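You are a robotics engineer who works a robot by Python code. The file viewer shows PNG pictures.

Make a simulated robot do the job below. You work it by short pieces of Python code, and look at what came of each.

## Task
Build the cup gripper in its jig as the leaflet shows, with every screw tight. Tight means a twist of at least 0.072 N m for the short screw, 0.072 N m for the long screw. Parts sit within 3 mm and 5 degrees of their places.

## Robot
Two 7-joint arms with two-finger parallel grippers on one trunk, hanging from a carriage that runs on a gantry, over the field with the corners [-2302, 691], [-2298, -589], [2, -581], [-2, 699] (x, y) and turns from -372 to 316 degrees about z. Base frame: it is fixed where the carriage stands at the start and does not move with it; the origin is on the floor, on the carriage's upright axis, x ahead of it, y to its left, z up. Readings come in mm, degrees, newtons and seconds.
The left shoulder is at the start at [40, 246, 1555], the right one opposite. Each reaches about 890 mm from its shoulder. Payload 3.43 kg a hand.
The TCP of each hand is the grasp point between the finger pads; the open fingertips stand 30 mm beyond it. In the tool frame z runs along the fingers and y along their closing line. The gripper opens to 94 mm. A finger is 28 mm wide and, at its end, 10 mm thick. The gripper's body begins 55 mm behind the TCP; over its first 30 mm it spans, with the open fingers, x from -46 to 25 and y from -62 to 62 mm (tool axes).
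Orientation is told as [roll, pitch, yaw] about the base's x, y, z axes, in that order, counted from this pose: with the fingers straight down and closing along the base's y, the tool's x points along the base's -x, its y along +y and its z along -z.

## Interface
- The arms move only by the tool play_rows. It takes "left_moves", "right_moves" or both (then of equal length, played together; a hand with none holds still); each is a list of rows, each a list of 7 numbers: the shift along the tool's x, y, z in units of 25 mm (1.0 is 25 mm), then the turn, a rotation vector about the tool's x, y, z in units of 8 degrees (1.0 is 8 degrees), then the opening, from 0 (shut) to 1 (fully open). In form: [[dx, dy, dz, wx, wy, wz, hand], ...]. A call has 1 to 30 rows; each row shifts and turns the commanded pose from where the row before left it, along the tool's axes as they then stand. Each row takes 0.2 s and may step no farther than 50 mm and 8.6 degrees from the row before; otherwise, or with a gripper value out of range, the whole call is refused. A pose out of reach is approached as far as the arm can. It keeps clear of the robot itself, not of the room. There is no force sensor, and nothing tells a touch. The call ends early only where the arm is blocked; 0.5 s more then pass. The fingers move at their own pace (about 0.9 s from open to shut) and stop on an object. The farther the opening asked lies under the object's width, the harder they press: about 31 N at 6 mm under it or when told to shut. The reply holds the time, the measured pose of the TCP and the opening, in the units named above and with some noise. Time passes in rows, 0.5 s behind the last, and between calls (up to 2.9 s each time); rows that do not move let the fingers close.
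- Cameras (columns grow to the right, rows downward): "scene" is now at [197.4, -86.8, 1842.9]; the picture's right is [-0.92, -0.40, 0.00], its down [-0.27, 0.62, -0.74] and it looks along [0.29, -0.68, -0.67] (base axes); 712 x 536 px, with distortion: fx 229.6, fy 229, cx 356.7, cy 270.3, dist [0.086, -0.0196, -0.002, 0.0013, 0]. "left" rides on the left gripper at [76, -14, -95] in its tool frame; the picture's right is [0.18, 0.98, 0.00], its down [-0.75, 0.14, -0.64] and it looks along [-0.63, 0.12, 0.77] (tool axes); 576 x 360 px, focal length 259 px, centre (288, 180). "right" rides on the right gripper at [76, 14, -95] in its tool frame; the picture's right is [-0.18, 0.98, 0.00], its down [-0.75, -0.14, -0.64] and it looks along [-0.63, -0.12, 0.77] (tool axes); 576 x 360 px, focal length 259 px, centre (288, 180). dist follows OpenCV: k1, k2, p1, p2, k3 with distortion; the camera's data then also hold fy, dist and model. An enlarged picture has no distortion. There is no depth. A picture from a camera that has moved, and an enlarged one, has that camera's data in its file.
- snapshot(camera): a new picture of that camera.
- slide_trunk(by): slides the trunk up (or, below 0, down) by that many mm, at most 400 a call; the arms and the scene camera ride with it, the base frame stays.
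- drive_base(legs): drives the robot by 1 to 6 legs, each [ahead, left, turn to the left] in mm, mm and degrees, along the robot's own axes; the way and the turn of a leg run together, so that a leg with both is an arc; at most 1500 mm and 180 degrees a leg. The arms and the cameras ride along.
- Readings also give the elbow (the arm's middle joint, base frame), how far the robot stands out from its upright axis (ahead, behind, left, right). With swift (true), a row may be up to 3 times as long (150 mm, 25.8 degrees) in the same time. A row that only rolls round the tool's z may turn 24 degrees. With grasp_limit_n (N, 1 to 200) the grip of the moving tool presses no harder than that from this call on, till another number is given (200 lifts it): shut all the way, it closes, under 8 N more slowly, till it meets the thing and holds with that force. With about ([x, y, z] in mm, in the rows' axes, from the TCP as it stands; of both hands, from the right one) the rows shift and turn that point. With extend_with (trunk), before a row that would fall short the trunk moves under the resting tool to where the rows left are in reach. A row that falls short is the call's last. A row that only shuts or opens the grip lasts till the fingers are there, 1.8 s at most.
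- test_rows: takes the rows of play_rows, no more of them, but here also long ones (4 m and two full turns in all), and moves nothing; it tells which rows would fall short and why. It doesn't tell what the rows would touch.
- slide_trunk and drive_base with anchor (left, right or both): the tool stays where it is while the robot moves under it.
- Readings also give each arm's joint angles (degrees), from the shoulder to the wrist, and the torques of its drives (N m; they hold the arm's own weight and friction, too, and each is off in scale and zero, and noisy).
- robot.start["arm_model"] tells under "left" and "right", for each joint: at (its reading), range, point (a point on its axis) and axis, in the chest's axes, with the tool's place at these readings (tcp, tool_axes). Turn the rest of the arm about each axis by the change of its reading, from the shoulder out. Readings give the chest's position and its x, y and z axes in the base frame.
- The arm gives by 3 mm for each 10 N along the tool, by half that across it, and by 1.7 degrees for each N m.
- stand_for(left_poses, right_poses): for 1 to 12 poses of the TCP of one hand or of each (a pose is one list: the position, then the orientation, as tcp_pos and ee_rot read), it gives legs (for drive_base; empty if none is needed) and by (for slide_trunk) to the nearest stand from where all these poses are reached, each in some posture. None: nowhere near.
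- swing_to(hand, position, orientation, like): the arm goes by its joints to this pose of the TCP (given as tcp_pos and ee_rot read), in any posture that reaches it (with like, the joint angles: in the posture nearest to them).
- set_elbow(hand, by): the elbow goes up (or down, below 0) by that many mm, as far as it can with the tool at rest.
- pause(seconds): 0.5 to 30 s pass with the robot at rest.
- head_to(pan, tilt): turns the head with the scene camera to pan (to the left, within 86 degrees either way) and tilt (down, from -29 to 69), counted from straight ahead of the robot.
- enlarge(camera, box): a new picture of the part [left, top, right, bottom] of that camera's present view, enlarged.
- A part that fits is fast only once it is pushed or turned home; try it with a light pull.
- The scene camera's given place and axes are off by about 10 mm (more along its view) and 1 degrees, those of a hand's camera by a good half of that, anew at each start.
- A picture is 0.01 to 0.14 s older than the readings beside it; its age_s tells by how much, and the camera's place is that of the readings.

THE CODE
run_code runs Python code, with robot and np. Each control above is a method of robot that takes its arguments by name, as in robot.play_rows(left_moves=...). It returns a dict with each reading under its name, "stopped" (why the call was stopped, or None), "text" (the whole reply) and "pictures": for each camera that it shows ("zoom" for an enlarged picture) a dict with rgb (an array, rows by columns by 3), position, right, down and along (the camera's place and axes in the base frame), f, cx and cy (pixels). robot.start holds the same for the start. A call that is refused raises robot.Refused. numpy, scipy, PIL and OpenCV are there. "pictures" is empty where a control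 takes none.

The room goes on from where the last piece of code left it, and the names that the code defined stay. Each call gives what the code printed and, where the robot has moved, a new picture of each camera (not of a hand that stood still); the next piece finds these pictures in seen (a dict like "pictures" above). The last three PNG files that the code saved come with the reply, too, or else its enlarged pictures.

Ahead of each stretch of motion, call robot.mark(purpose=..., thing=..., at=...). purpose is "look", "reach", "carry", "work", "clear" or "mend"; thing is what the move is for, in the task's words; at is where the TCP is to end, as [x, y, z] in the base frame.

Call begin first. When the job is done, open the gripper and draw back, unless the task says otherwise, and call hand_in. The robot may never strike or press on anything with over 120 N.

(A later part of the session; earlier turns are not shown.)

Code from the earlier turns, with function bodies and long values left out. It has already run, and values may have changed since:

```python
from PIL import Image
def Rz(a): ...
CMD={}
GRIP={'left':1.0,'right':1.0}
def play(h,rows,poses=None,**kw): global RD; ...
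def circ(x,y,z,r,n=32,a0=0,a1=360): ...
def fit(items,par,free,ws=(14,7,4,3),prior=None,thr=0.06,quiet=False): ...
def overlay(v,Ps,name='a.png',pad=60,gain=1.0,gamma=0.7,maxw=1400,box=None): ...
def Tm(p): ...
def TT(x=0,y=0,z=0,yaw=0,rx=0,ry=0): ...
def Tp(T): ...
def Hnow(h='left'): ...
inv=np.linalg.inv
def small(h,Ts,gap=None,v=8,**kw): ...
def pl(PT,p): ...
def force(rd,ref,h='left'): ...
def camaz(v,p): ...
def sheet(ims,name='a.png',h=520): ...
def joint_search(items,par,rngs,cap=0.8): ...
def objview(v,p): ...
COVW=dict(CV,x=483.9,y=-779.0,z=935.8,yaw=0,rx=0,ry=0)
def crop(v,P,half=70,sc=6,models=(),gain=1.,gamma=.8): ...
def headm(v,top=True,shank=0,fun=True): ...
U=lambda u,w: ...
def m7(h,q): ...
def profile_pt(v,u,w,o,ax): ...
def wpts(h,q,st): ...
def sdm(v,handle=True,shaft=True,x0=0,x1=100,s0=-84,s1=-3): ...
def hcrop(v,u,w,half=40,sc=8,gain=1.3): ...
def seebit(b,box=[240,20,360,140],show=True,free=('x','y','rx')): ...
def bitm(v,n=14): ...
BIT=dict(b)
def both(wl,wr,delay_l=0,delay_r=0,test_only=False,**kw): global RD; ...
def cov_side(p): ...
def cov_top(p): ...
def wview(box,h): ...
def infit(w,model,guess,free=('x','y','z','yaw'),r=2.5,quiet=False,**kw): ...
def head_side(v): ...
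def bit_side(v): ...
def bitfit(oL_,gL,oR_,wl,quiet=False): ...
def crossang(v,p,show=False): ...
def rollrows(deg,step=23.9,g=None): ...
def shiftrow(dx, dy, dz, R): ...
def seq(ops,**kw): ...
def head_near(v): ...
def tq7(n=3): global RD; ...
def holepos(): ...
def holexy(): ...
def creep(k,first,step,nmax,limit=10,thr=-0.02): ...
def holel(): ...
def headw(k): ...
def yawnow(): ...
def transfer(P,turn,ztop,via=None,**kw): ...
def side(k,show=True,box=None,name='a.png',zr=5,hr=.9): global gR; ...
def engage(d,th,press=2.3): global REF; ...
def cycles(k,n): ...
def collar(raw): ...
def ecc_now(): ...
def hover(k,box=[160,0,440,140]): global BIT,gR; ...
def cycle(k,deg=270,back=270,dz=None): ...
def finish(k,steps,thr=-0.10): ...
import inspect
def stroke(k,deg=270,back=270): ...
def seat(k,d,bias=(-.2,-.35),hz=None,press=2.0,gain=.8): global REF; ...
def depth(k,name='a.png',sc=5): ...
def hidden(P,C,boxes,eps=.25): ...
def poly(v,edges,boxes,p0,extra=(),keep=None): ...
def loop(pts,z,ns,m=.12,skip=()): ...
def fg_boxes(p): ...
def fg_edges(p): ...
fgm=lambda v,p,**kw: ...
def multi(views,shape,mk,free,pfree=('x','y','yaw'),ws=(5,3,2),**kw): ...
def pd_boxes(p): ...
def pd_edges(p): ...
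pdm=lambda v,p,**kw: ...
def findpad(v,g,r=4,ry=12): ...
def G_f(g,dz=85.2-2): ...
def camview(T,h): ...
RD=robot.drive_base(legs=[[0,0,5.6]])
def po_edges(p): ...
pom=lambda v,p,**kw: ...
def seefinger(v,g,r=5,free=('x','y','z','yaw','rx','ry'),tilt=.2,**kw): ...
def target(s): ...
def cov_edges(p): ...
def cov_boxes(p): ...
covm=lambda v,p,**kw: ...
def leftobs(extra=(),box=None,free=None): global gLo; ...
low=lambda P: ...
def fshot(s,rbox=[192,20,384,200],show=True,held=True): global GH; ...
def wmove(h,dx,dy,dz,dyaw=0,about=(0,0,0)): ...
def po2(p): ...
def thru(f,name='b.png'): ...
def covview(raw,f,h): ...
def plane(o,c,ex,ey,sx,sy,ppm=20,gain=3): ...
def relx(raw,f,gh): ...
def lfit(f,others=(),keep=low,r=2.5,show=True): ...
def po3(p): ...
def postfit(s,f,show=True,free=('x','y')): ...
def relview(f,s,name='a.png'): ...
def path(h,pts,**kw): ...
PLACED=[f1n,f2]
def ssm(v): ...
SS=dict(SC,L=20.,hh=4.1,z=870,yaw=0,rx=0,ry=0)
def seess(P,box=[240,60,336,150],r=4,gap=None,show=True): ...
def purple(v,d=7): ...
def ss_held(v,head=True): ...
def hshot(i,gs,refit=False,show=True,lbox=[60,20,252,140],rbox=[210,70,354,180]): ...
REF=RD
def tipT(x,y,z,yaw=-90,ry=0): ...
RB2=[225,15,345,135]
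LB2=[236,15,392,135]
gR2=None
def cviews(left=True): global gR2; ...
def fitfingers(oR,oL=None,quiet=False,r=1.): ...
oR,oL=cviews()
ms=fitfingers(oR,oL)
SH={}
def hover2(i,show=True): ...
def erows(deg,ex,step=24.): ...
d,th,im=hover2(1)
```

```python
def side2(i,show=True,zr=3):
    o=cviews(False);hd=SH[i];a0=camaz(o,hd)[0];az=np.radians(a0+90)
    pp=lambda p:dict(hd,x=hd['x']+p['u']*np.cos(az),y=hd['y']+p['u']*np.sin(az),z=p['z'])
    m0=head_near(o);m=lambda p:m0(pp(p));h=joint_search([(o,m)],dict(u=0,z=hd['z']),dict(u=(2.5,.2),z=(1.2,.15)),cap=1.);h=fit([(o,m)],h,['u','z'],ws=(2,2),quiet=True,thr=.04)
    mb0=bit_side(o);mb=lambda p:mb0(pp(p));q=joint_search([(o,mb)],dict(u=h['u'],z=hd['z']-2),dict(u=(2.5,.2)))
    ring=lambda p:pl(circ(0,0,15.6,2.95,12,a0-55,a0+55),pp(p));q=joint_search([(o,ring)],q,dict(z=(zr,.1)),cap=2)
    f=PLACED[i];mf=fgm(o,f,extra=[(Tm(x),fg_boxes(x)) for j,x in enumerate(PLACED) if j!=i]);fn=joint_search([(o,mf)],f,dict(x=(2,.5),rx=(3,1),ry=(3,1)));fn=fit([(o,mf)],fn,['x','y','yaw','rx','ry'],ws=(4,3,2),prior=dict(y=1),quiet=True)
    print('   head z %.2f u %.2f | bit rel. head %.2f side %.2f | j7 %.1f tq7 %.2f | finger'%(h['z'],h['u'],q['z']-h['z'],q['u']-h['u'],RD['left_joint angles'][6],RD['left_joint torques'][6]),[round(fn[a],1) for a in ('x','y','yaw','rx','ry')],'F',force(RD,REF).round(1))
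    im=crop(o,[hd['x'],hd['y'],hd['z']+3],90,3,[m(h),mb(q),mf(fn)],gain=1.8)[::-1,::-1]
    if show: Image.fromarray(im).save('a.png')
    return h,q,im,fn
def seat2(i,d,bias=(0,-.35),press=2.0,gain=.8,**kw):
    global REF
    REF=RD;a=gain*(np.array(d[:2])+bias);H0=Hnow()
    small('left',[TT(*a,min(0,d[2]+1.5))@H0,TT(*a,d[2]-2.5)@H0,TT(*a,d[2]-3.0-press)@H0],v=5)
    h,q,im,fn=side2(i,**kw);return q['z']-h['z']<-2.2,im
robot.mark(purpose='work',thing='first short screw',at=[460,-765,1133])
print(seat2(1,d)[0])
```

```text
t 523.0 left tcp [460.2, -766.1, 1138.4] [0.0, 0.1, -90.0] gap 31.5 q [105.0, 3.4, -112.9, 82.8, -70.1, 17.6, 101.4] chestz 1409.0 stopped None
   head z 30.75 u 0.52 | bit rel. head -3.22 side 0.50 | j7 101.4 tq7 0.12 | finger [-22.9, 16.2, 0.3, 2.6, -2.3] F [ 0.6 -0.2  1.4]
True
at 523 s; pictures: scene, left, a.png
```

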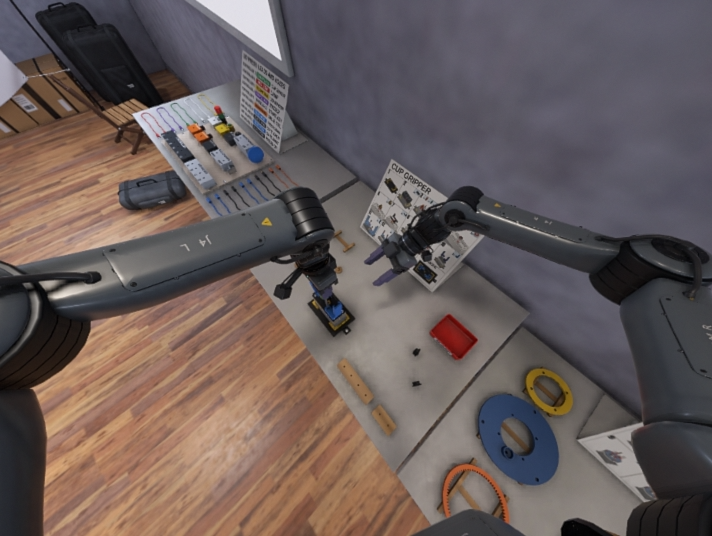

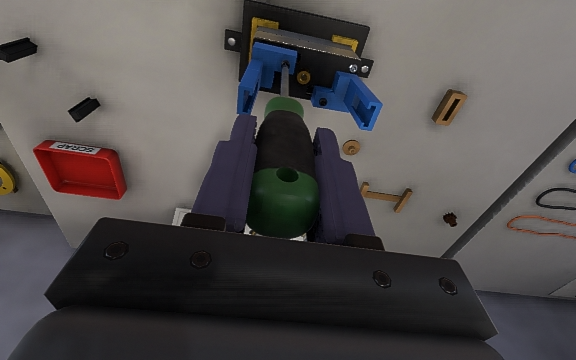

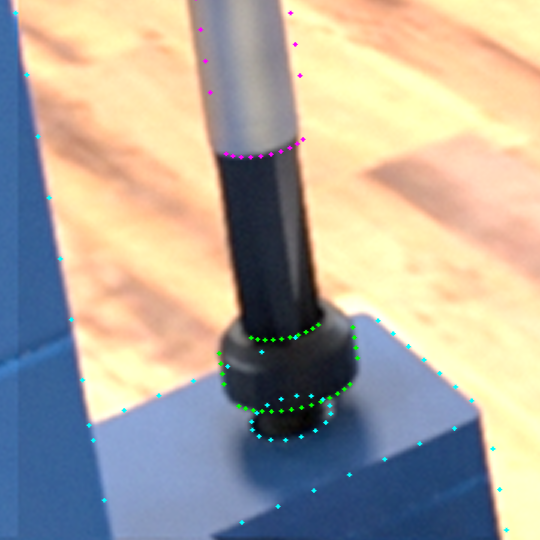

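```python
TS={0:0,1:0};MODE={}
def eseq(ops):
    p,R=CMD['left'];p=p.copy();rows=[];ex=BIT['x']
    for o in ops:
        if o[0]=='s': rows+=shiftrow(*o[1:],R);p=p+np.array(o[1:])
        else:
            for r in erows(o[1],ex,23.9):
                rows.append(r);p=p+R@np.array(r[:3])*25;R=R@Rz(r[5]*8)
    t=robot.test_rows(left_moves=rows)['text']
    if 'every row is in reach' not in t: print('NOT PLAYED',t);return False
    try: return play('left',rows,[(p,R)],**MODE)
    except robot.Refused as e:
        print('refused',str(e)[:150]);MODE.update(swift=True);return play('left',rows,[(p,R)],**MODE)
def stroke2(i,deg=270,back=270,pre=0):
    ok=eseq(([('s',0,0,-pre)] if pre else [])+[('r',deg),('s',0,0,4),('s',0,0,4.5),('r',-back),('s',0,0,-1)])
    if ok: TS[i]+=deg;SH[i]['z']-=deg/450
    return ok
stroke2(1,pre=1.5);d,th,im=hover2(1);print(TS)
```

```text
t 528.9 left tcp [458.6, -764.8, 1143.8] [0.2, 0.1, -90.1] gap 31.5 q [105.2, 4.1, -111.5, 83.5, -71.5, 17.1, 101.2] chestz 1406.6 stopped None
   head [-23.01, 16.18, 30.68] head-bit [ 0.63 -0.41 -2.83] tip in hand [  -1.29   -0.28 -174.09]
{0: 0, 1: 270}
at 529 s; pictures: scene, left, b.png
```

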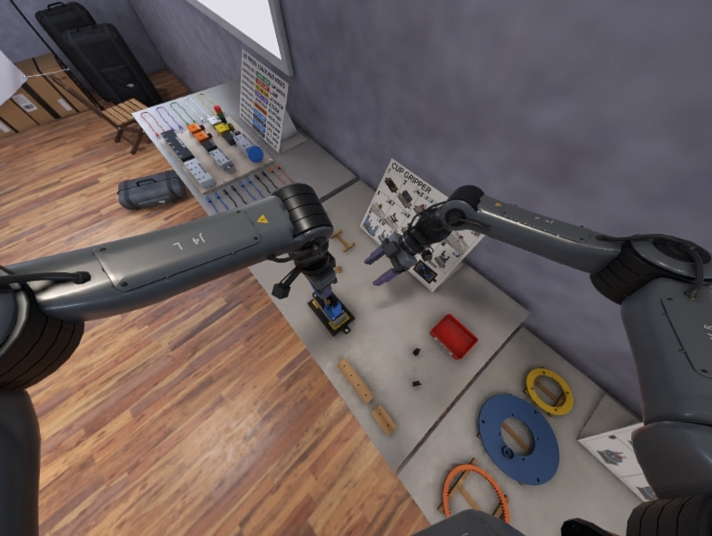

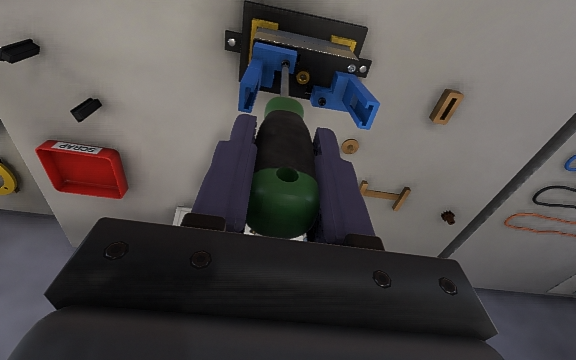

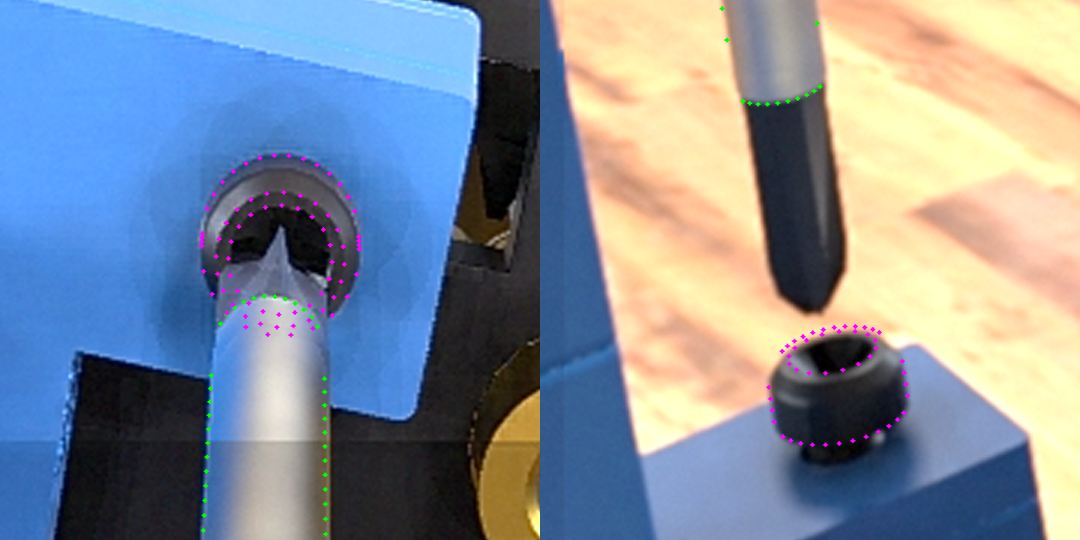

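```python
def drive(i,d,n):
    ims=[]
    for j in range(n):
        ok,im=seat2(i,d,press=3.0,show=False);ims.append(im)
        if not ok: print('STOP: not seated');break
        stroke2(i);d,th,im=hover2(i)
        if np.hypot(*d[:2])>2.6 or d[2]>-1: print('STOP: far off');break
    sheet(ims,'a.png',h=400);print(TS);return d
d=drive(1,d,3)
```

```text
t 529.7 left tcp [460.0, -766.3, 1137.2] [0.1, 0.3, -90.3] gap 31.5 q [104.5, 3.6, -111.8, 82.5, -71.3, 17.0, 100.6] chestz 1406.9 stopped None
   head z 29.83 u -0.21 | bit rel. head -2.44 side 1.10 | j7 100.6 tq7 0.19 | finger [-23.0, 16.4, 0.3, 2.9, -2.0] F [-0.9  1.2  7.7]
t 535.4 left tcp [460.9, -766.4, 1140.8] [0.2, 0.1, -90.1] gap 31.5 q [104.9, 3.6, -112.1, 82.8, -71.0, 17.2, 101.1] chestz 1408.2 stopped None
   head [-23.04, 16.02, 29.85] head-bit [-0.59  1.25 -1.58] tip in hand [  -1.3    -0.06 -174.2 ]
t 536.3 left tcp [460.8, -766.3, 1136.7] [0.1, 0.3, -90.2] gap 31.5 q [104.4, 3.7, -112.2, 82.9, -70.8, 16.7, 101.0] chestz 1408.4 stopped None
   head z 29.75 u 0.12 | bit rel. head -2.60 side 0.10 | j7 101.0 tq7 0.20 | finger [-22.4, 17.0, 0.4, 1.8, -2.5] F [-1.1  1.2  8.8]
t 541.9 left tcp [461.4, -765.5, 1138.7] [-0.2, 0.0, -90.0] gap 31.5 q [103.7, 4.3, -110.5, 82.4, -72.4, 16.3, 100.2] chestz 1408.2 stopped None
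   head [-23.23, 15.83, 29.27] head-bit [ 0.54 -0.15 -0.85] tip in hand [  -1.17   -0.08 -173.89]
STOP: far off
{0: 0, 1: 810}
at 542 s; pictures: scene, left, b.png, a.png
```

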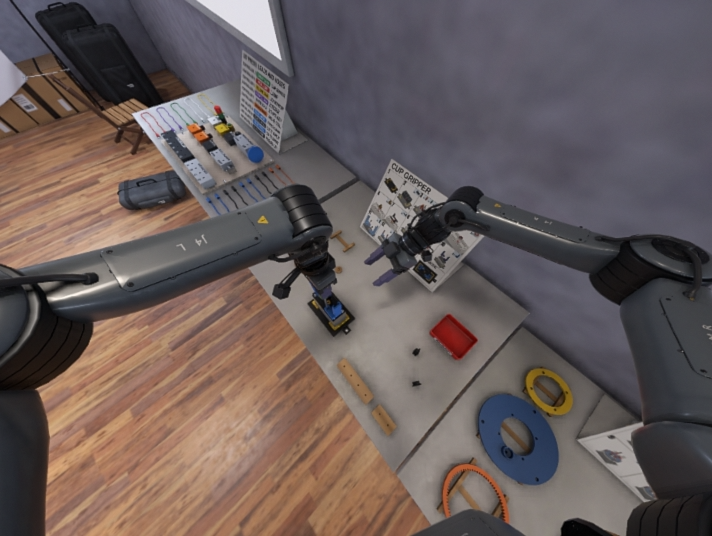

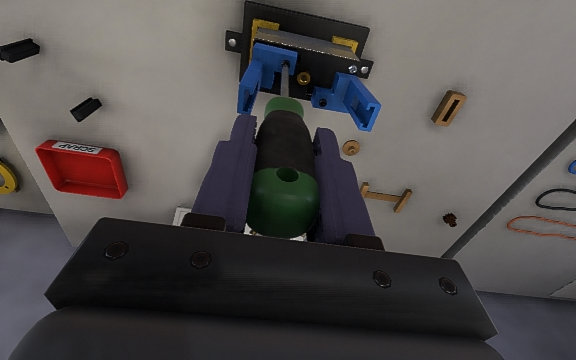

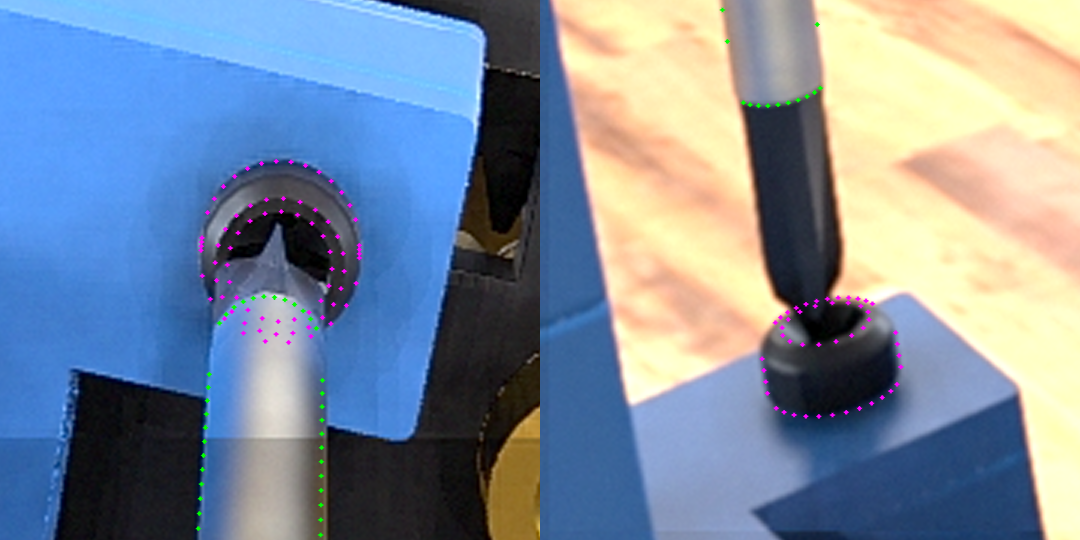

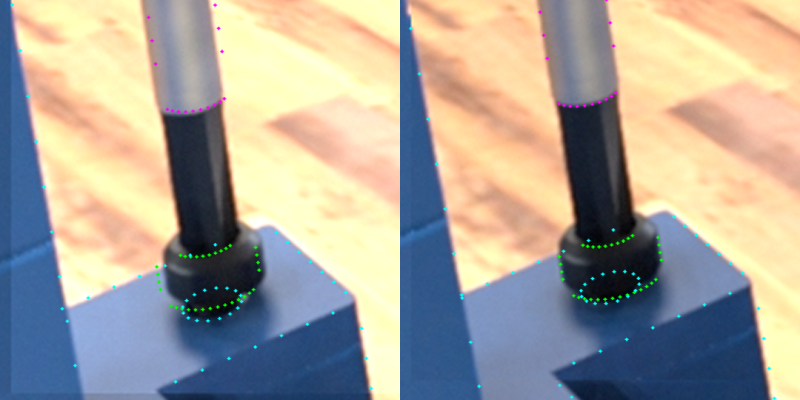

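```python
def stroke2(i,deg=270,back=270,pre=0):
    ok=eseq(([('s',0,0,-pre)] if pre else [])+([('r',deg)] if deg else [])+[('s',0,0,4),('s',0,0,5),('r',-back),('s',0,0,-.5)])
    if ok: TS[i]+=deg;SH[i]['z']-=deg/450
    return ok
def finish2(i,steps,thr=-0.05):
    L=[]
    for a in steps:
        if not eseq([('r',a)]): break
        TS[i]+=a;t=RD['left_joint torques'][6];L.append((TS[i],round(0.128-t,2)))
        if t<thr: break
    side2(i);print('   torque over baseline',L);return L
ok,im=seat2(1,d,press=2.8)
if ok:
    stroke2(1);d,th,im=hover2(1)
    if np.hypot(*d[:2])<2.6:
        ok,im=seat2(1,d,press=3.0)
        if ok: finish2(1,[167,52,51])
```

```text
t 542.7 left tcp [461.1, -765.9, 1136.2] [-0.4, 0.1, -90.1] gap 31.5 q [103.2, 4.1, -110.8, 81.8, -72.2, 16.2, 99.8] chestz 1408.3 stopped None
   head z 29.22 u 0.31 | bit rel. head -2.84 side 0.70 | j7 99.8 tq7 0.25 | finger [-22.5, 16.4, 0.0, 2.0, -2.2] F [-0.2  0.3  4.5]
t 548.6 left tcp [461.3, -766.4, 1143.2] [-0.1, -0.2, -90.1] gap 31.5 q [104.9, 4.0, -111.9, 83.0, -70.9, 17.2, 101.1] chestz 1409.8 stopped None
   head [-24.23, 16.04, 29.06] head-bit [-1.7   1.22 -4.49] tip in hand [  -1.56   -0.01 -173.63]
t 549.6 left tcp [459.8, -763.7, 1136.0] [-0.2, -0.2, -90.1] gap 31.5 q [104.1, 4.2, -112.1, 83.1, -70.5, 16.7, 100.9] chestz 1410.0 stopped None
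   head z 29.01 u -0.09 | bit rel. head -2.85 side 0.50 | j7 100.9 tq7 0.16 | finger [-24.3, 16.5, 0.3, 1.2, -2.3] F [-1.   1.3  9.8]
t 551.5 left tcp [459.1, -762.2, 1134.8] [0.1, 0.3, 103.0] gap 31.5 q [116.4, -0.9, -129.3, 88.6, -50.5, 27.1, -55.0] chestz 1406.5 stopped None
t 552.6 left tcp [461.1, -761.3, 1134.8] [0.1, 0.4, 51.0] gap 31.5 q [116.7, -1.4, -130.4, 88.3, -49.1, 28.0, -106.6] chestz 1408.1 stopped None
t 553.6 left tcp [461.6, -762.2, 1133.7] [-0.4, 0.1, 0.1] gap 31.5 q [119.0, -3.3, -133.9, 88.8, -44.4, 29.9, -154.8] chestz 1407.6 stopped None
   head z 28.10 u -0.07 | bit rel. head -2.93 side 0.70 | j7 -154.8 tq7 0.18 | finger [-24.7, 15.6, -0.4, 0.4, 0.1] F [-4.8  0.7 12.8]
   torque over baseline [(1247, 0.03), (1299, -0.0), (1350, -0.05)]
at 554 s; pictures: scene, left, b.png, a.png
```

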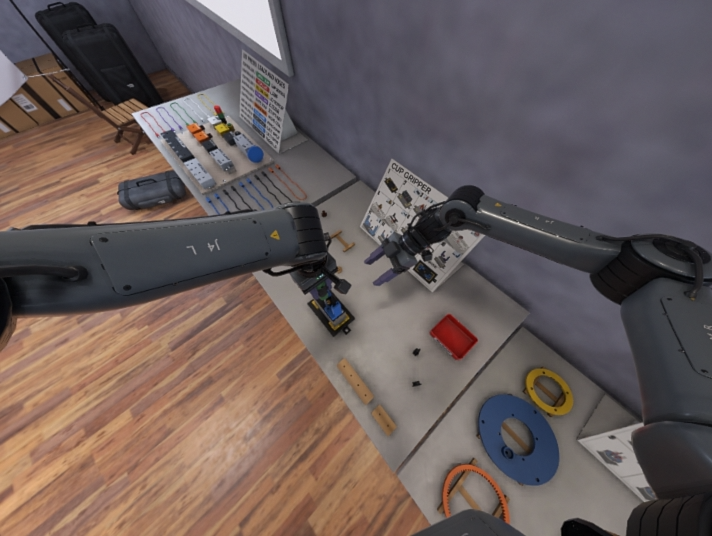

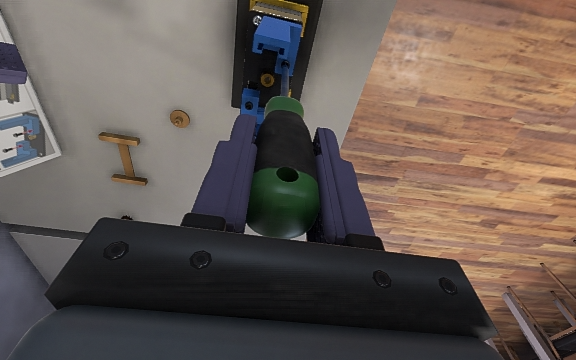

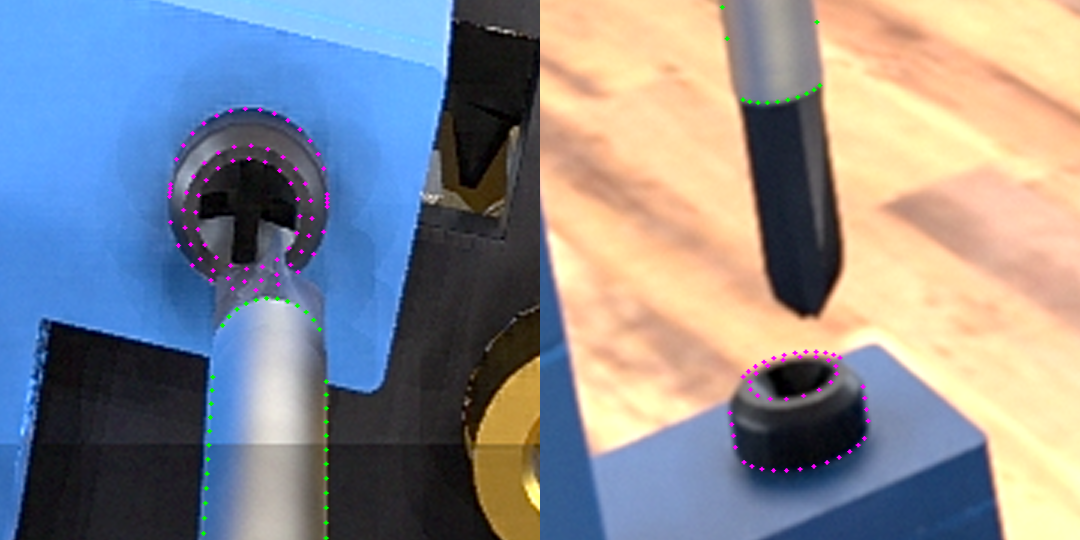

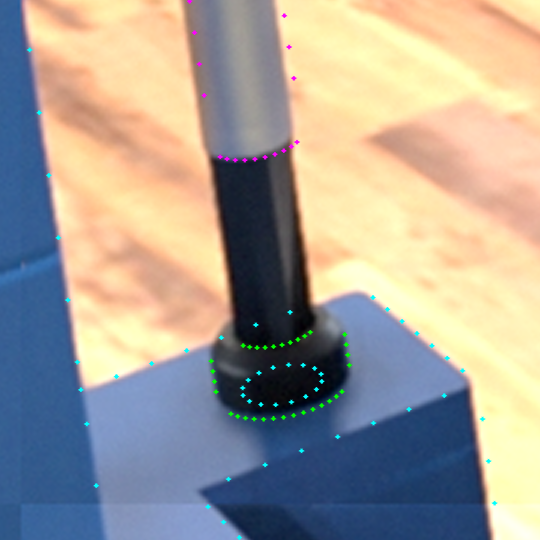

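```python
SH[1]['z']=28.4;PLACED[1].update(x=-24.5,rx=.4,ry=0)
stroke2(1,deg=0);d,th,im=hover2(1)
if np.hypot(*d[:2])<2.6:
    ok,im=seat2(1,d,press=3.2)
    if ok: finish2(1,[70,24,24,24,15,15,15],thr=-0.05)
```

```text
t 557.0 left tcp [458.0, -764.1, 1140.0] [0.0, 0.0, -90.3] gap 31.5 q [105.0, 4.0, -112.1, 83.6, -70.7, 17.1, 101.4] chestz 1408.3 stopped None
   head [-23.96, 15.79, 28.19] head-bit [ 0.74 -0.63 -2.51] tip in hand [  -1.42   -0.06 -174.18]
t 558.0 left tcp [459.5, -766.9, 1134.2] [0.2, 0.1, -90.2] gap 31.5 q [104.4, 3.7, -112.3, 83.2, -70.6, 16.6, 101.4] chestz 1408.5 stopped None
   head z 27.85 u -0.13 | bit rel. head -2.66 side 0.30 | j7 101.4 tq7 0.21 | finger [-24.4, 15.4, -0.1, 0.4, 0.0] F [0.7 0.7 6.3]
t 559.1 left tcp [457.1, -764.7, 1134.4] [0.0, 0.2, -159.9] gap 31.5 q [112.3, 0.6, -123.4, 86.6, -58.2, 24.0, 38.3] chestz 1407.4 stopped None
t 559.9 left tcp [457.3, -762.5, 1134.4] [0.1, 0.4, 176.2] gap 31.5 q [115.1, -0.9, -127.7, 88.1, -52.7, 25.8, 17.5] chestz 1409.2 stopped None
t 560.8 left tcp [457.5, -763.2, 1134.7] [-0.2, 0.4, 152.3] gap 31.5 q [116.7, -1.8, -129.9, 88.7, -49.9, 27.1, -4.8] chestz 1407.6 stopped None
t 561.6 left tcp [458.9, -763.2, 1133.6] [-0.1, 0.1, 128.2] gap 31.5 q [116.4, -1.5, -129.6, 88.4, -50.3, 27.2, -29.4] chestz 1407.6 stopped None
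t 562.2 left tcp [459.5, -761.8, 1134.7] [-0.1, 0.4, 113.2] gap 31.5 q [116.3, -1.0, -129.2, 88.7, -50.7, 26.9, -44.6] chestz 1405.2 stopped None
t 562.9 left tcp [459.4, -762.1, 1134.8] [0.2, 0.2, 98.4] gap 31.5 q [116.5, -1.2, -129.8, 88.5, -49.9, 27.5, -59.5] chestz 1407.0 stopped None
   head z 27.91 u -0.14 | bit rel. head -2.51 side 0.10 | j7 -59.5 tq7 -0.07 | finger [-24.6, 15.6, -1.1, 0.3, 0.0] F [-1.7 -0.3  8.5]
   torque over baseline [(1420, 0.02), (1444, 0.04), (1468, 0.01), (1492, 0.1), (1507, 0.12), (1522, 0.2)]
at 563 s; pictures: scene, left, b.png, a.png
```

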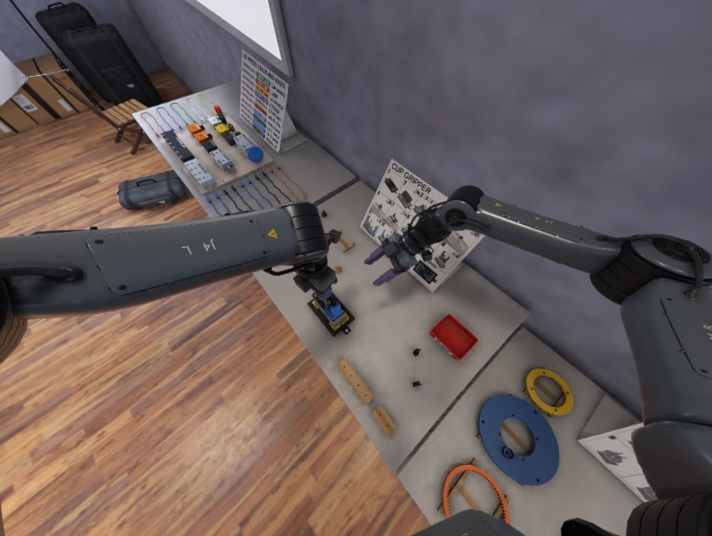

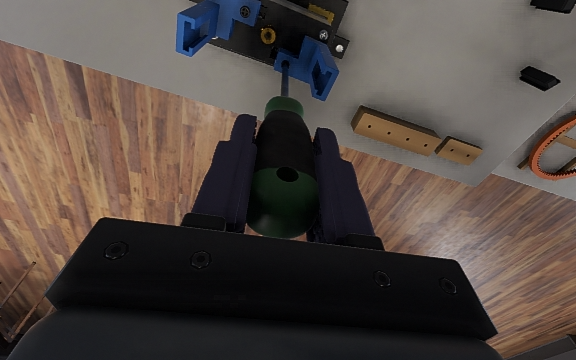

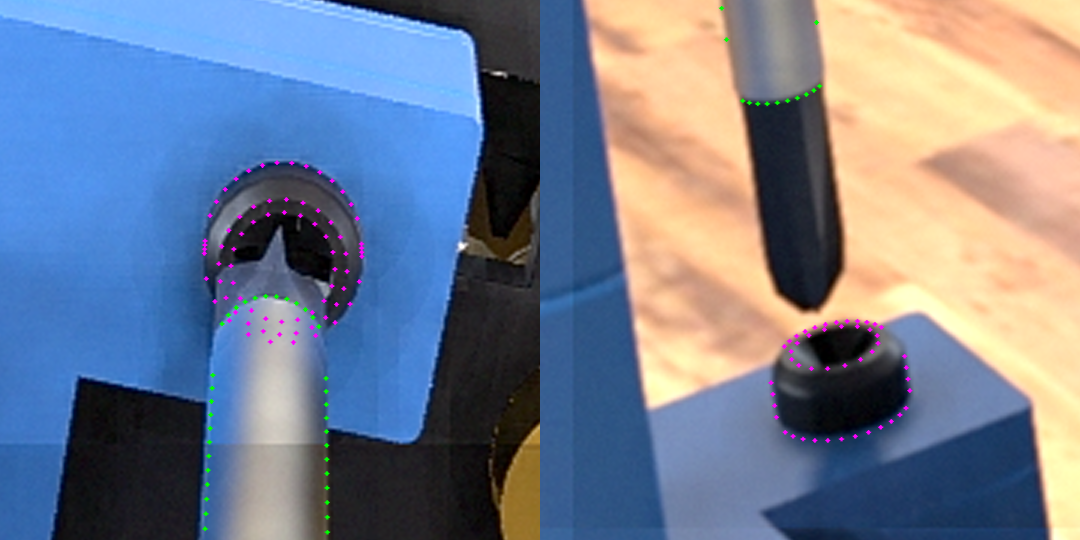

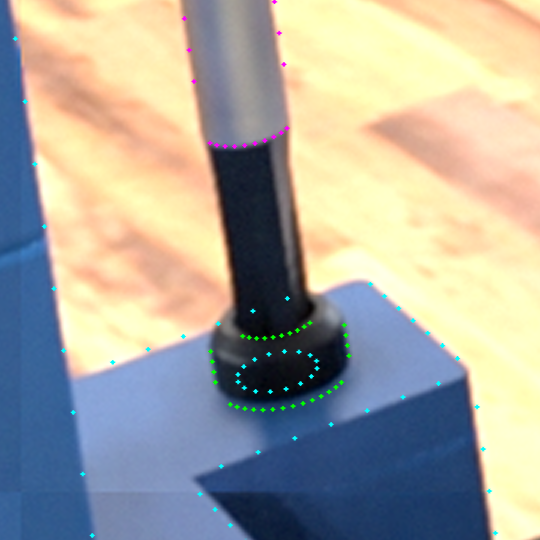

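```python
PLACED[1].update(x=-24.5,y=15.7,rx=.3,ry=0,yaw=-.8)
P=np.array([507.8+.8,-794-1.9,967.1+173.4+8.5])
robot.mark(purpose='reach',thing='second short screw, with the screwdriver',at=[float(x) for x in P])
print(transfer(P,(-90-yawnow())%360,1156))
oR,oL=cviews();ms=fitfingers(oR,oL,r=1.5);c=(Tm(PLACED[0])@[0,0,25.,1])[:3];SH[0].update(x=c[0],y=c[1])
d,th,im=hover2(0)
```

```text
11 every row is in reach
t 565.5 left tcp [507.3, -796.1, 1150.6] [-0.1, -0.1, -90.1] gap 31.5 q [105.1, -3.6, -116.5, 65.2, -71.1, 25.1, 91.4] chestz 1408.0 stopped None
True
fit: n 193 of 427 inl 192 med 0.22 x=23.37(0.04) y=-15.17(0.05) z=6.58(0.04) yaw=180.27(0.12) rx=2.50(0.07) ry=-2.56(0.04)
fit: n 68 of 409 inl 64 med 0.35 x=-24.76(0.08) y=16.28(0.10) z=6.31(0.07) yaw=-0.99(0.18) rx=2.10(0.23) ry=0.23(0.09)
   head [23.78, -14.89, 31.3] head-bit [ 1.06  0.52 -9.78] tip in hand [  -1.28    0.04 -174.1 ]
at 565 s; pictures: scene, left, b.png
```

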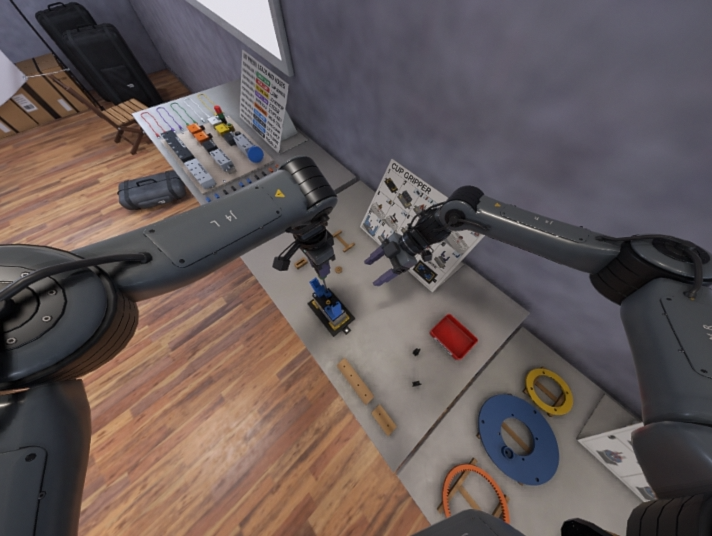

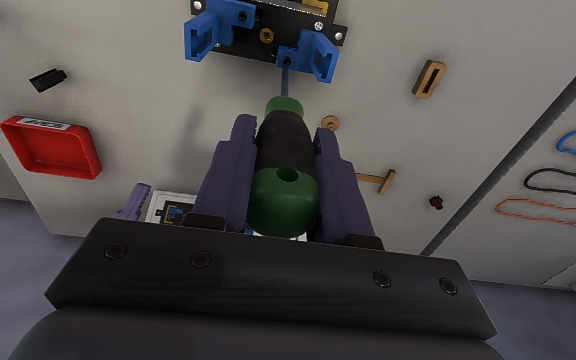

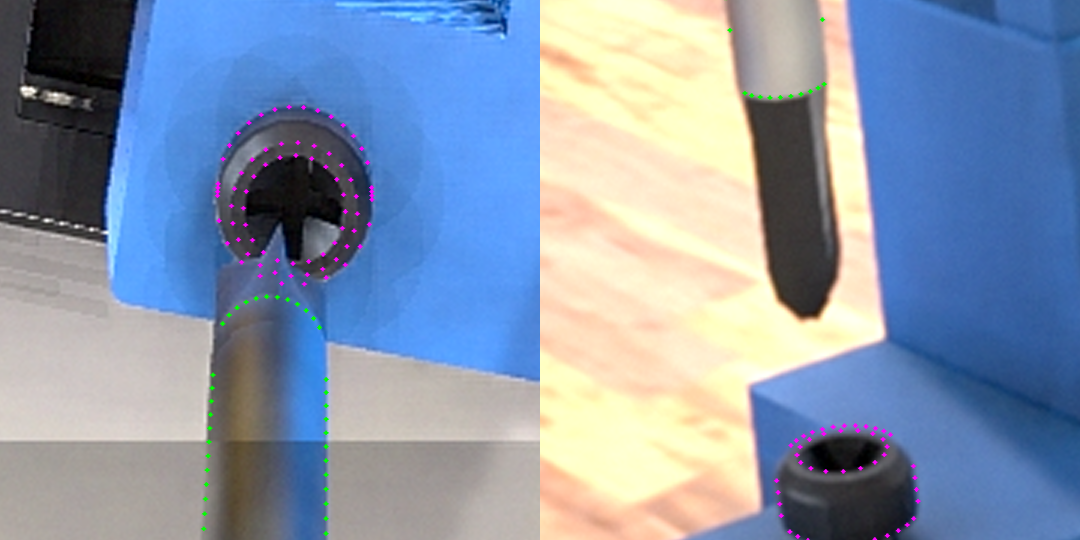

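```python
robot.mark(purpose='work',thing='second short screw',at=[508,-796,1133])
def drive(i,d,n):
    ims=[]
    for j in range(n):
        ok,im=seat2(i,d,press=2.8,show=False);ims.append(im)
        if not ok: print('STOP: not seated');break
        stroke2(i);d,th,im=hover2(i)
        if np.hypot(*d[:2])>2.6 or d[2]>0: print('STOP: far off');break
    sheet(ims,'a.png',h=400);print(TS);return d
d=drive(0,d,4)
```

```text
t 566.5 left tcp [509.0, -796.2, 1138.8] [-0.2, 0.0, -90.2] gap 31.5 q [103.6, -3.8, -116.9, 64.4, -70.3, 24.4, 91.0] chestz 1408.2 stopped None
   head z 30.53 u 0.06 | bit rel. head -2.33 side 1.50 | j7 91.0 tq7 0.12 | finger [23.4, -15.2, 180.8, 2.5, -2.5] F [-0.8  0.3  8.7]
t 572.4 left tcp [507.2, -794.6, 1140.9] [0.3, 0.0, -90.3] gap 31.5 q [103.1, -3.0, -114.9, 65.0, -72.1, 22.4, 90.4] chestz 1408.3 stopped None
   head [23.22, -15.39, 30.68] head-bit [-0.69 -2.03 -1.65] tip in hand [  -1.48   -0.11 -174.18]
t 573.3 left tcp [508.2, -796.3, 1137.3] [0.0, 0.1, -90.3] gap 31.5 q [102.5, -3.6, -115.2, 63.9, -71.9, 22.5, 89.9] chestz 1408.4 stopped None
   head z 30.25 u 0.52 | bit rel. head -2.47 side 1.10 | j7 89.9 tq7 0.11 | finger [23.3, -15.6, 180.4, 2.2, -2.6] F [-0.3  0.3  6.3]
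t 579.3 left tcp [507.3, -797.4, 1143.7] [0.1, 0.2, -90.3] gap 31.5 q [103.7, -3.9, -116.2, 64.4, -71.2, 23.8, 90.7] chestz 1409.7 stopped None
   head [22.9, -15.41, 30.07] head-bit [-0.61  0.42 -3.46] tip in hand [  -2.     -0.13 -172.12]
t 580.4 left tcp [508.0, -796.4, 1136.9] [-0.2, 0.1, -90.1] gap 31.5 q [104.0, -4.0, -117.8, 64.8, -69.5, 24.9, 91.9] chestz 1408.4 stopped None
   head z 2940.03 u 0.50 | bit rel. head -2912.66 side 1.10 | j7 91.9 tq7 0.16 | finger [23.2, -15.7, 179.4, 2.4, -2.2] F [-1.3  0.9  9. ]
t 586.1 left tcp [506.4, -797.0, 1142.3] [0.2, 0.0, -90.2] gap 31.5 q [103.8, -3.3, -115.1, 65.1, -71.9, 23.0, 90.9] chestz 1405.2 stopped None
   head [22.76, -15.3, 29.36] head-bit [ 0.22  0.68 -3.96] tip in hand [  -1.6    -0.11 -173.83]
t 587.0 left tcp [505.7, -796.6, 1135.2] [0.1, -0.3, -90.5] gap 31.5 q [103.1, -2.9, -115.2, 65.5, -71.3, 22.3, 90.9] chestz 1405.4 stopped None
   head z 29.13 u 0.18 | bit rel. head -2.47 side 1.10 | j7 90.9 tq7 0.18 | finger [22.7, -15.6, 179.9, 2.4, -2.2] F [-0.5 -0.2  5.4]
t 592.6 left tcp [506.7, -797.0, 1140.3] [0.2, 0.1, -90.1] gap 31.5 q [103.1, -3.1, -114.6, 64.8, -72.4, 22.3, 90.5] chestz 1405.4 stopped None
   head [21.69, -15.57, 29.03] head-bit [-1.01 -1.62 -1.91] tip in hand [  -1.71   -0.11 -174.66]
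{0: 1080, 1: 1522}
at 593 s; pictures: scene, left, b.png, a.png
```

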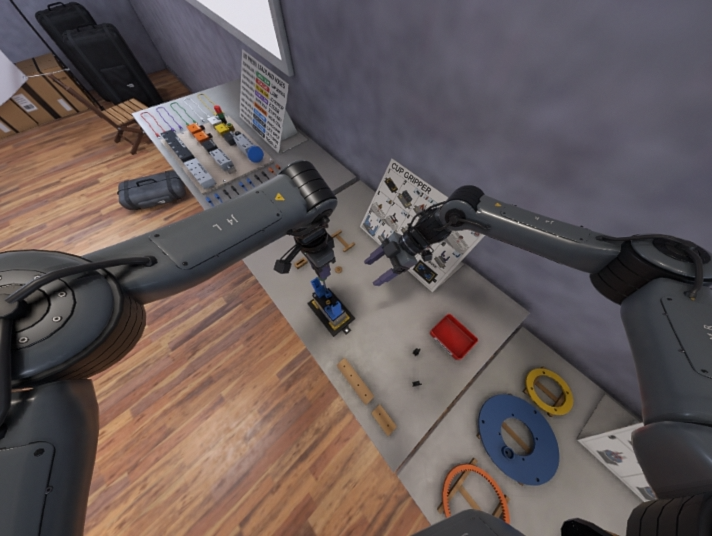

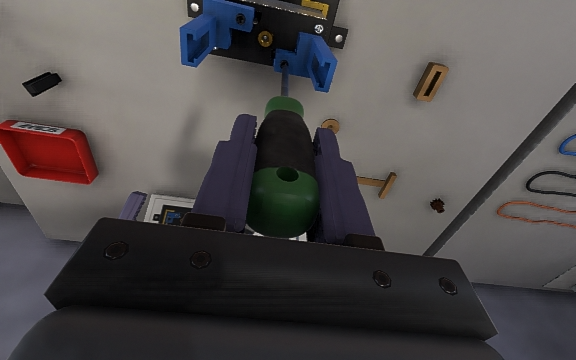

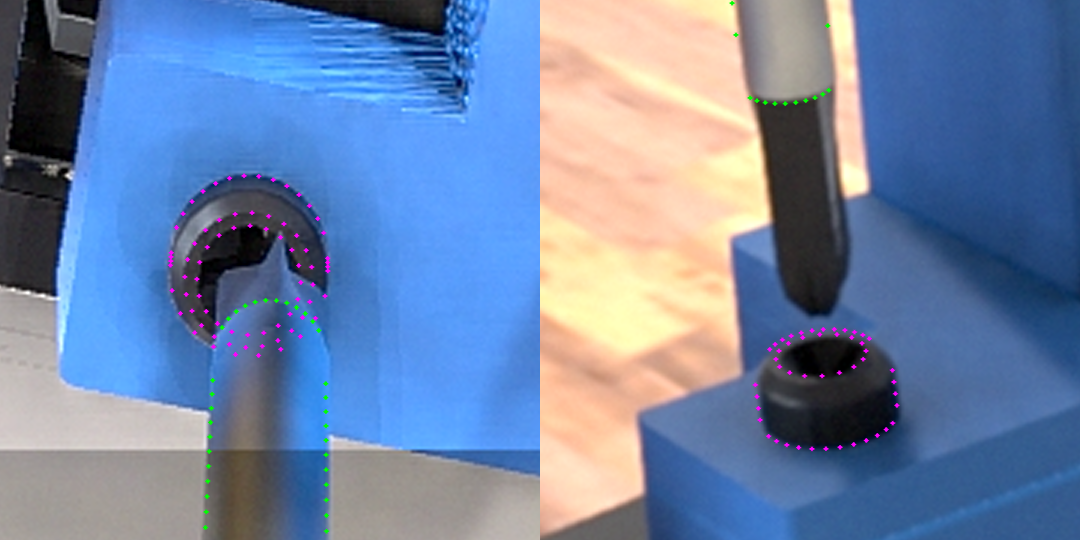

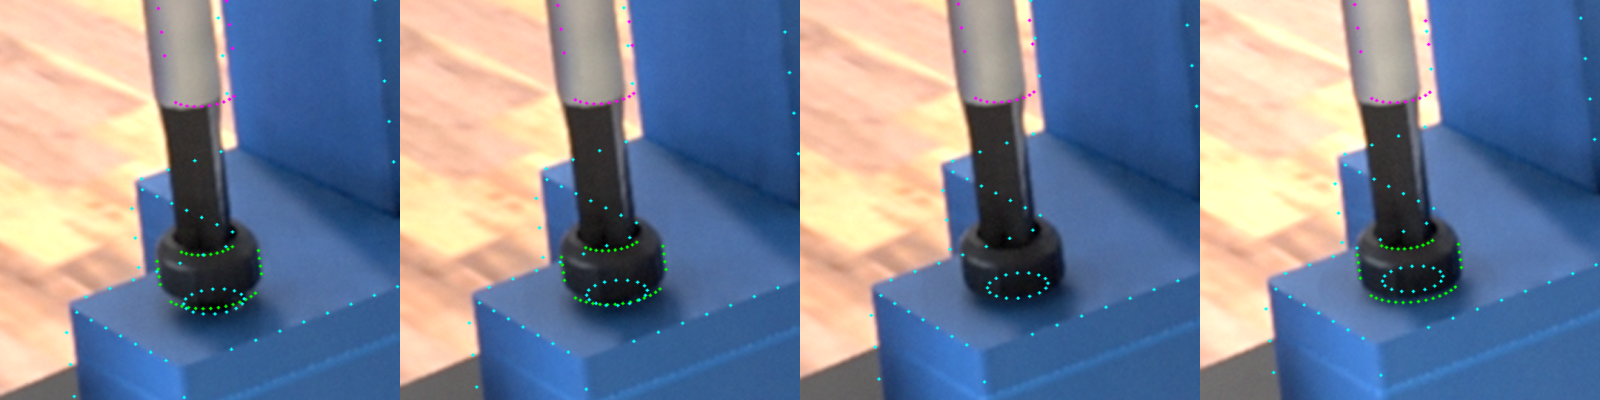

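```python
PLACED[0].update(x=21.4,y=-15.7)
ok,im=seat2(0,d,press=2.8)
if ok:
    eseq([('s',2.6,0,0),('r',270),('s',0,0,4),('s',0,0,5),('r',-270),('s',0,0,-.5)]);TS[0]+=270;SH[0].update(z=28.3,x=23.)
    PLACED[0].update(x=23,rx=0,ry=0);d,th,im=hover2(0)
    oR,oL=cviews();ms=fitfingers(oR,oL,r=2)
    sheet([overlay(oR,ms[0],None,gain=1.5,pad=30)[::-1,::-1],overlay(oL,ms[1],None,gain=1.5,pad=30)],'a.png',h=600)
```

```text
t 593.5 left tcp [506.2, -798.0, 1136.0] [0.0, 0.1, -90.4] gap 31.5 q [102.4, -3.7, -114.8, 63.9, -72.3, 22.2, 90.1] chestz 1405.6 stopped None
   head z 28.34 u 0.02 | bit rel. head -2.41 side 0.50 | j7 90.1 tq7 0.13 | finger [21.2, -15.7, 179.7, 0.3, -2.4] F [-1.6  1.6  9.8]
t 599.4 left tcp [507.3, -797.0, 1141.1] [0.3, -0.1, -90.1] gap 31.5 q [103.4, -3.5, -115.5, 64.5, -71.7, 23.1, 90.6] chestz 1408.8 stopped None
   head [24.94, -15.82, 28.13] head-bit [ 0.83 -0.45 -3.61] tip in hand [  -1.56   -0.18 -174.  ]
fit: n 166 of 426 inl 159 med 0.42 x=24.91(0.05) y=-15.42(0.05) z=6.28(0.05) yaw=179.10(0.12) rx=0.10(0.05) ry=0.02(0.06)
fit: n 87 of 409 inl 84 med 0.30 x=-24.49(0.08) y=16.02(0.11) z=5.86(0.08) yaw=-0.62(0.14) rx=0.47(0.19) ry=-0.06(0.08)
at 599 s; pictures: scene, b.png, a.png
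```

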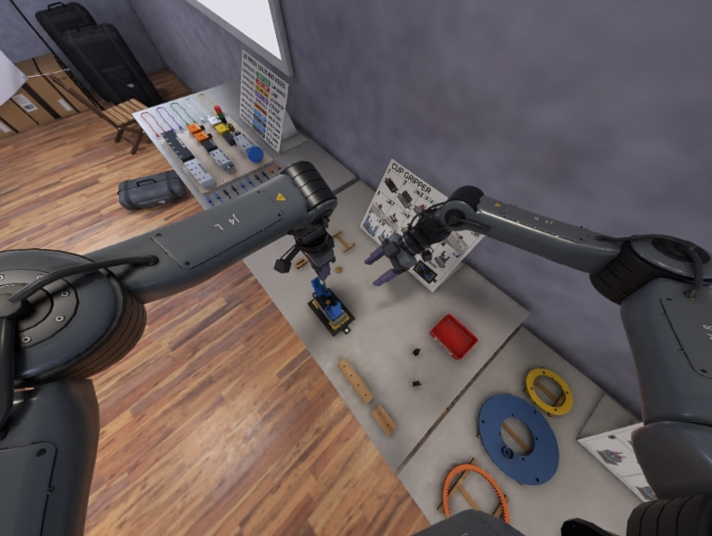

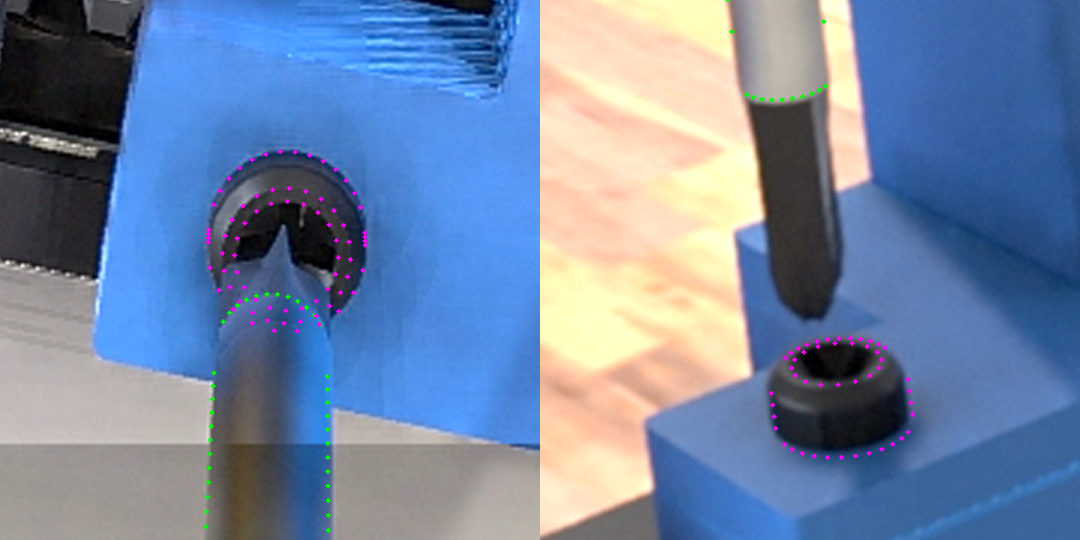

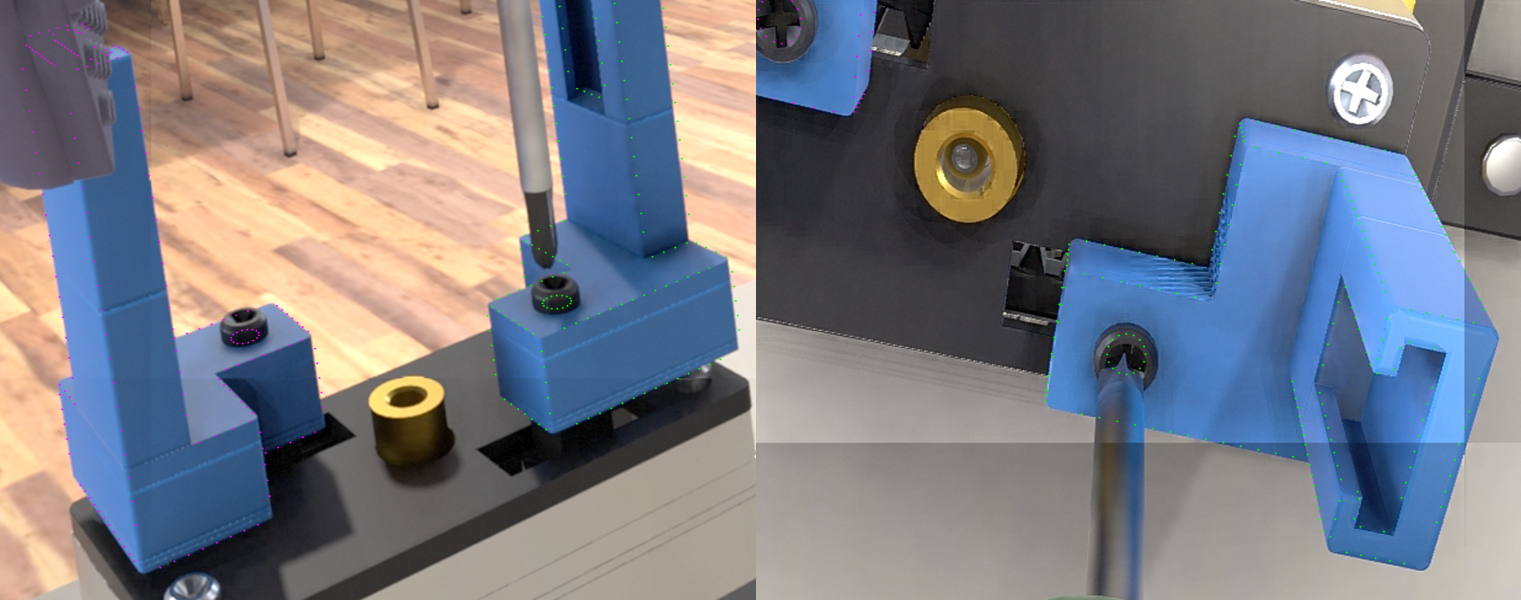

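```python
ok,im=seat2(0,d,press=3.2)
if ok: finish2(0,[70,24,24,24,15,15,15],thr=-0.06)
```

```text
t 600.3 left tcp [508.1, -798.7, 1135.5] [0.2, 0.1, -90.3] gap 31.5 q [102.7, -3.9, -115.9, 63.7, -71.4, 22.9, 90.3] chestz 1408.9 stopped None
   head z 27.75 u -0.14 | bit rel. head -2.52 side 1.50 | j7 90.3 tq7 0.18 | finger [24.8, -15.6, 179.2, -0.1, 0.3] F [0.5 0.8 3.9]
t 601.3 left tcp [506.3, -796.5, 1134.4] [-0.2, 0.1, -160.0] gap 31.5 q [110.1, -6.6, -129.2, 69.3, -56.8, 32.7, 30.6] chestz 1407.0 stopped None
t 602.1 left tcp [507.7, -795.4, 1133.5] [-0.1, 0.1, 176.0] gap 31.5 q [110.2, -6.2, -128.7, 69.7, -57.2, 32.3, 6.7] chestz 1407.1 stopped None
t 602.8 left tcp [507.9, -795.7, 1134.5] [-0.2, -0.1, 152.0] gap 31.5 q [110.4, -6.5, -129.4, 69.6, -56.6, 32.9, -17.1] chestz 1407.3 stopped None
t 603.6 left tcp [507.9, -795.0, 1134.1] [-0.2, 0.1, 128.3] gap 31.5 q [109.8, -6.0, -128.6, 69.7, -57.4, 31.9, -41.4] chestz 1408.9 stopped None
t 604.2 left tcp [508.4, -794.8, 1134.1] [0.0, 0.1, 113.1] gap 31.5 q [110.2, -6.1, -128.8, 69.7, -57.1, 32.3, -56.4] chestz 1406.5 stopped None
t 604.8 left tcp [508.3, -794.6, 1134.0] [-0.2, 0.0, 98.1] gap 31.5 q [110.4, -6.2, -129.5, 70.2, -56.2, 32.3, -70.7] chestz 1409.8 stopped None
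t 605.5 left tcp [508.2, -794.3, 1134.3] [-0.3, 0.1, 83.1] gap 31.5 q [110.7, -6.2, -129.7, 70.5, -55.8, 32.4, -85.4] chestz 1408.3 stopped None
   head z 27.93 u -0.06 | bit rel. head -2.70 side -0.70 | j7 -85.4 tq7 -0.01 | finger [25.1, -15.6, 178.0, -0.3, 0.3] F [-2.2  0.8  7.3]
   torque over baseline [(1420, 0.06), (1444, 0.01), (1468, 0.07), (1492, 0.16), (1507, 0.11), (1522, 0.05), (1537, 0.14)]
at 605 s; pictures: scene, left, a.png
```

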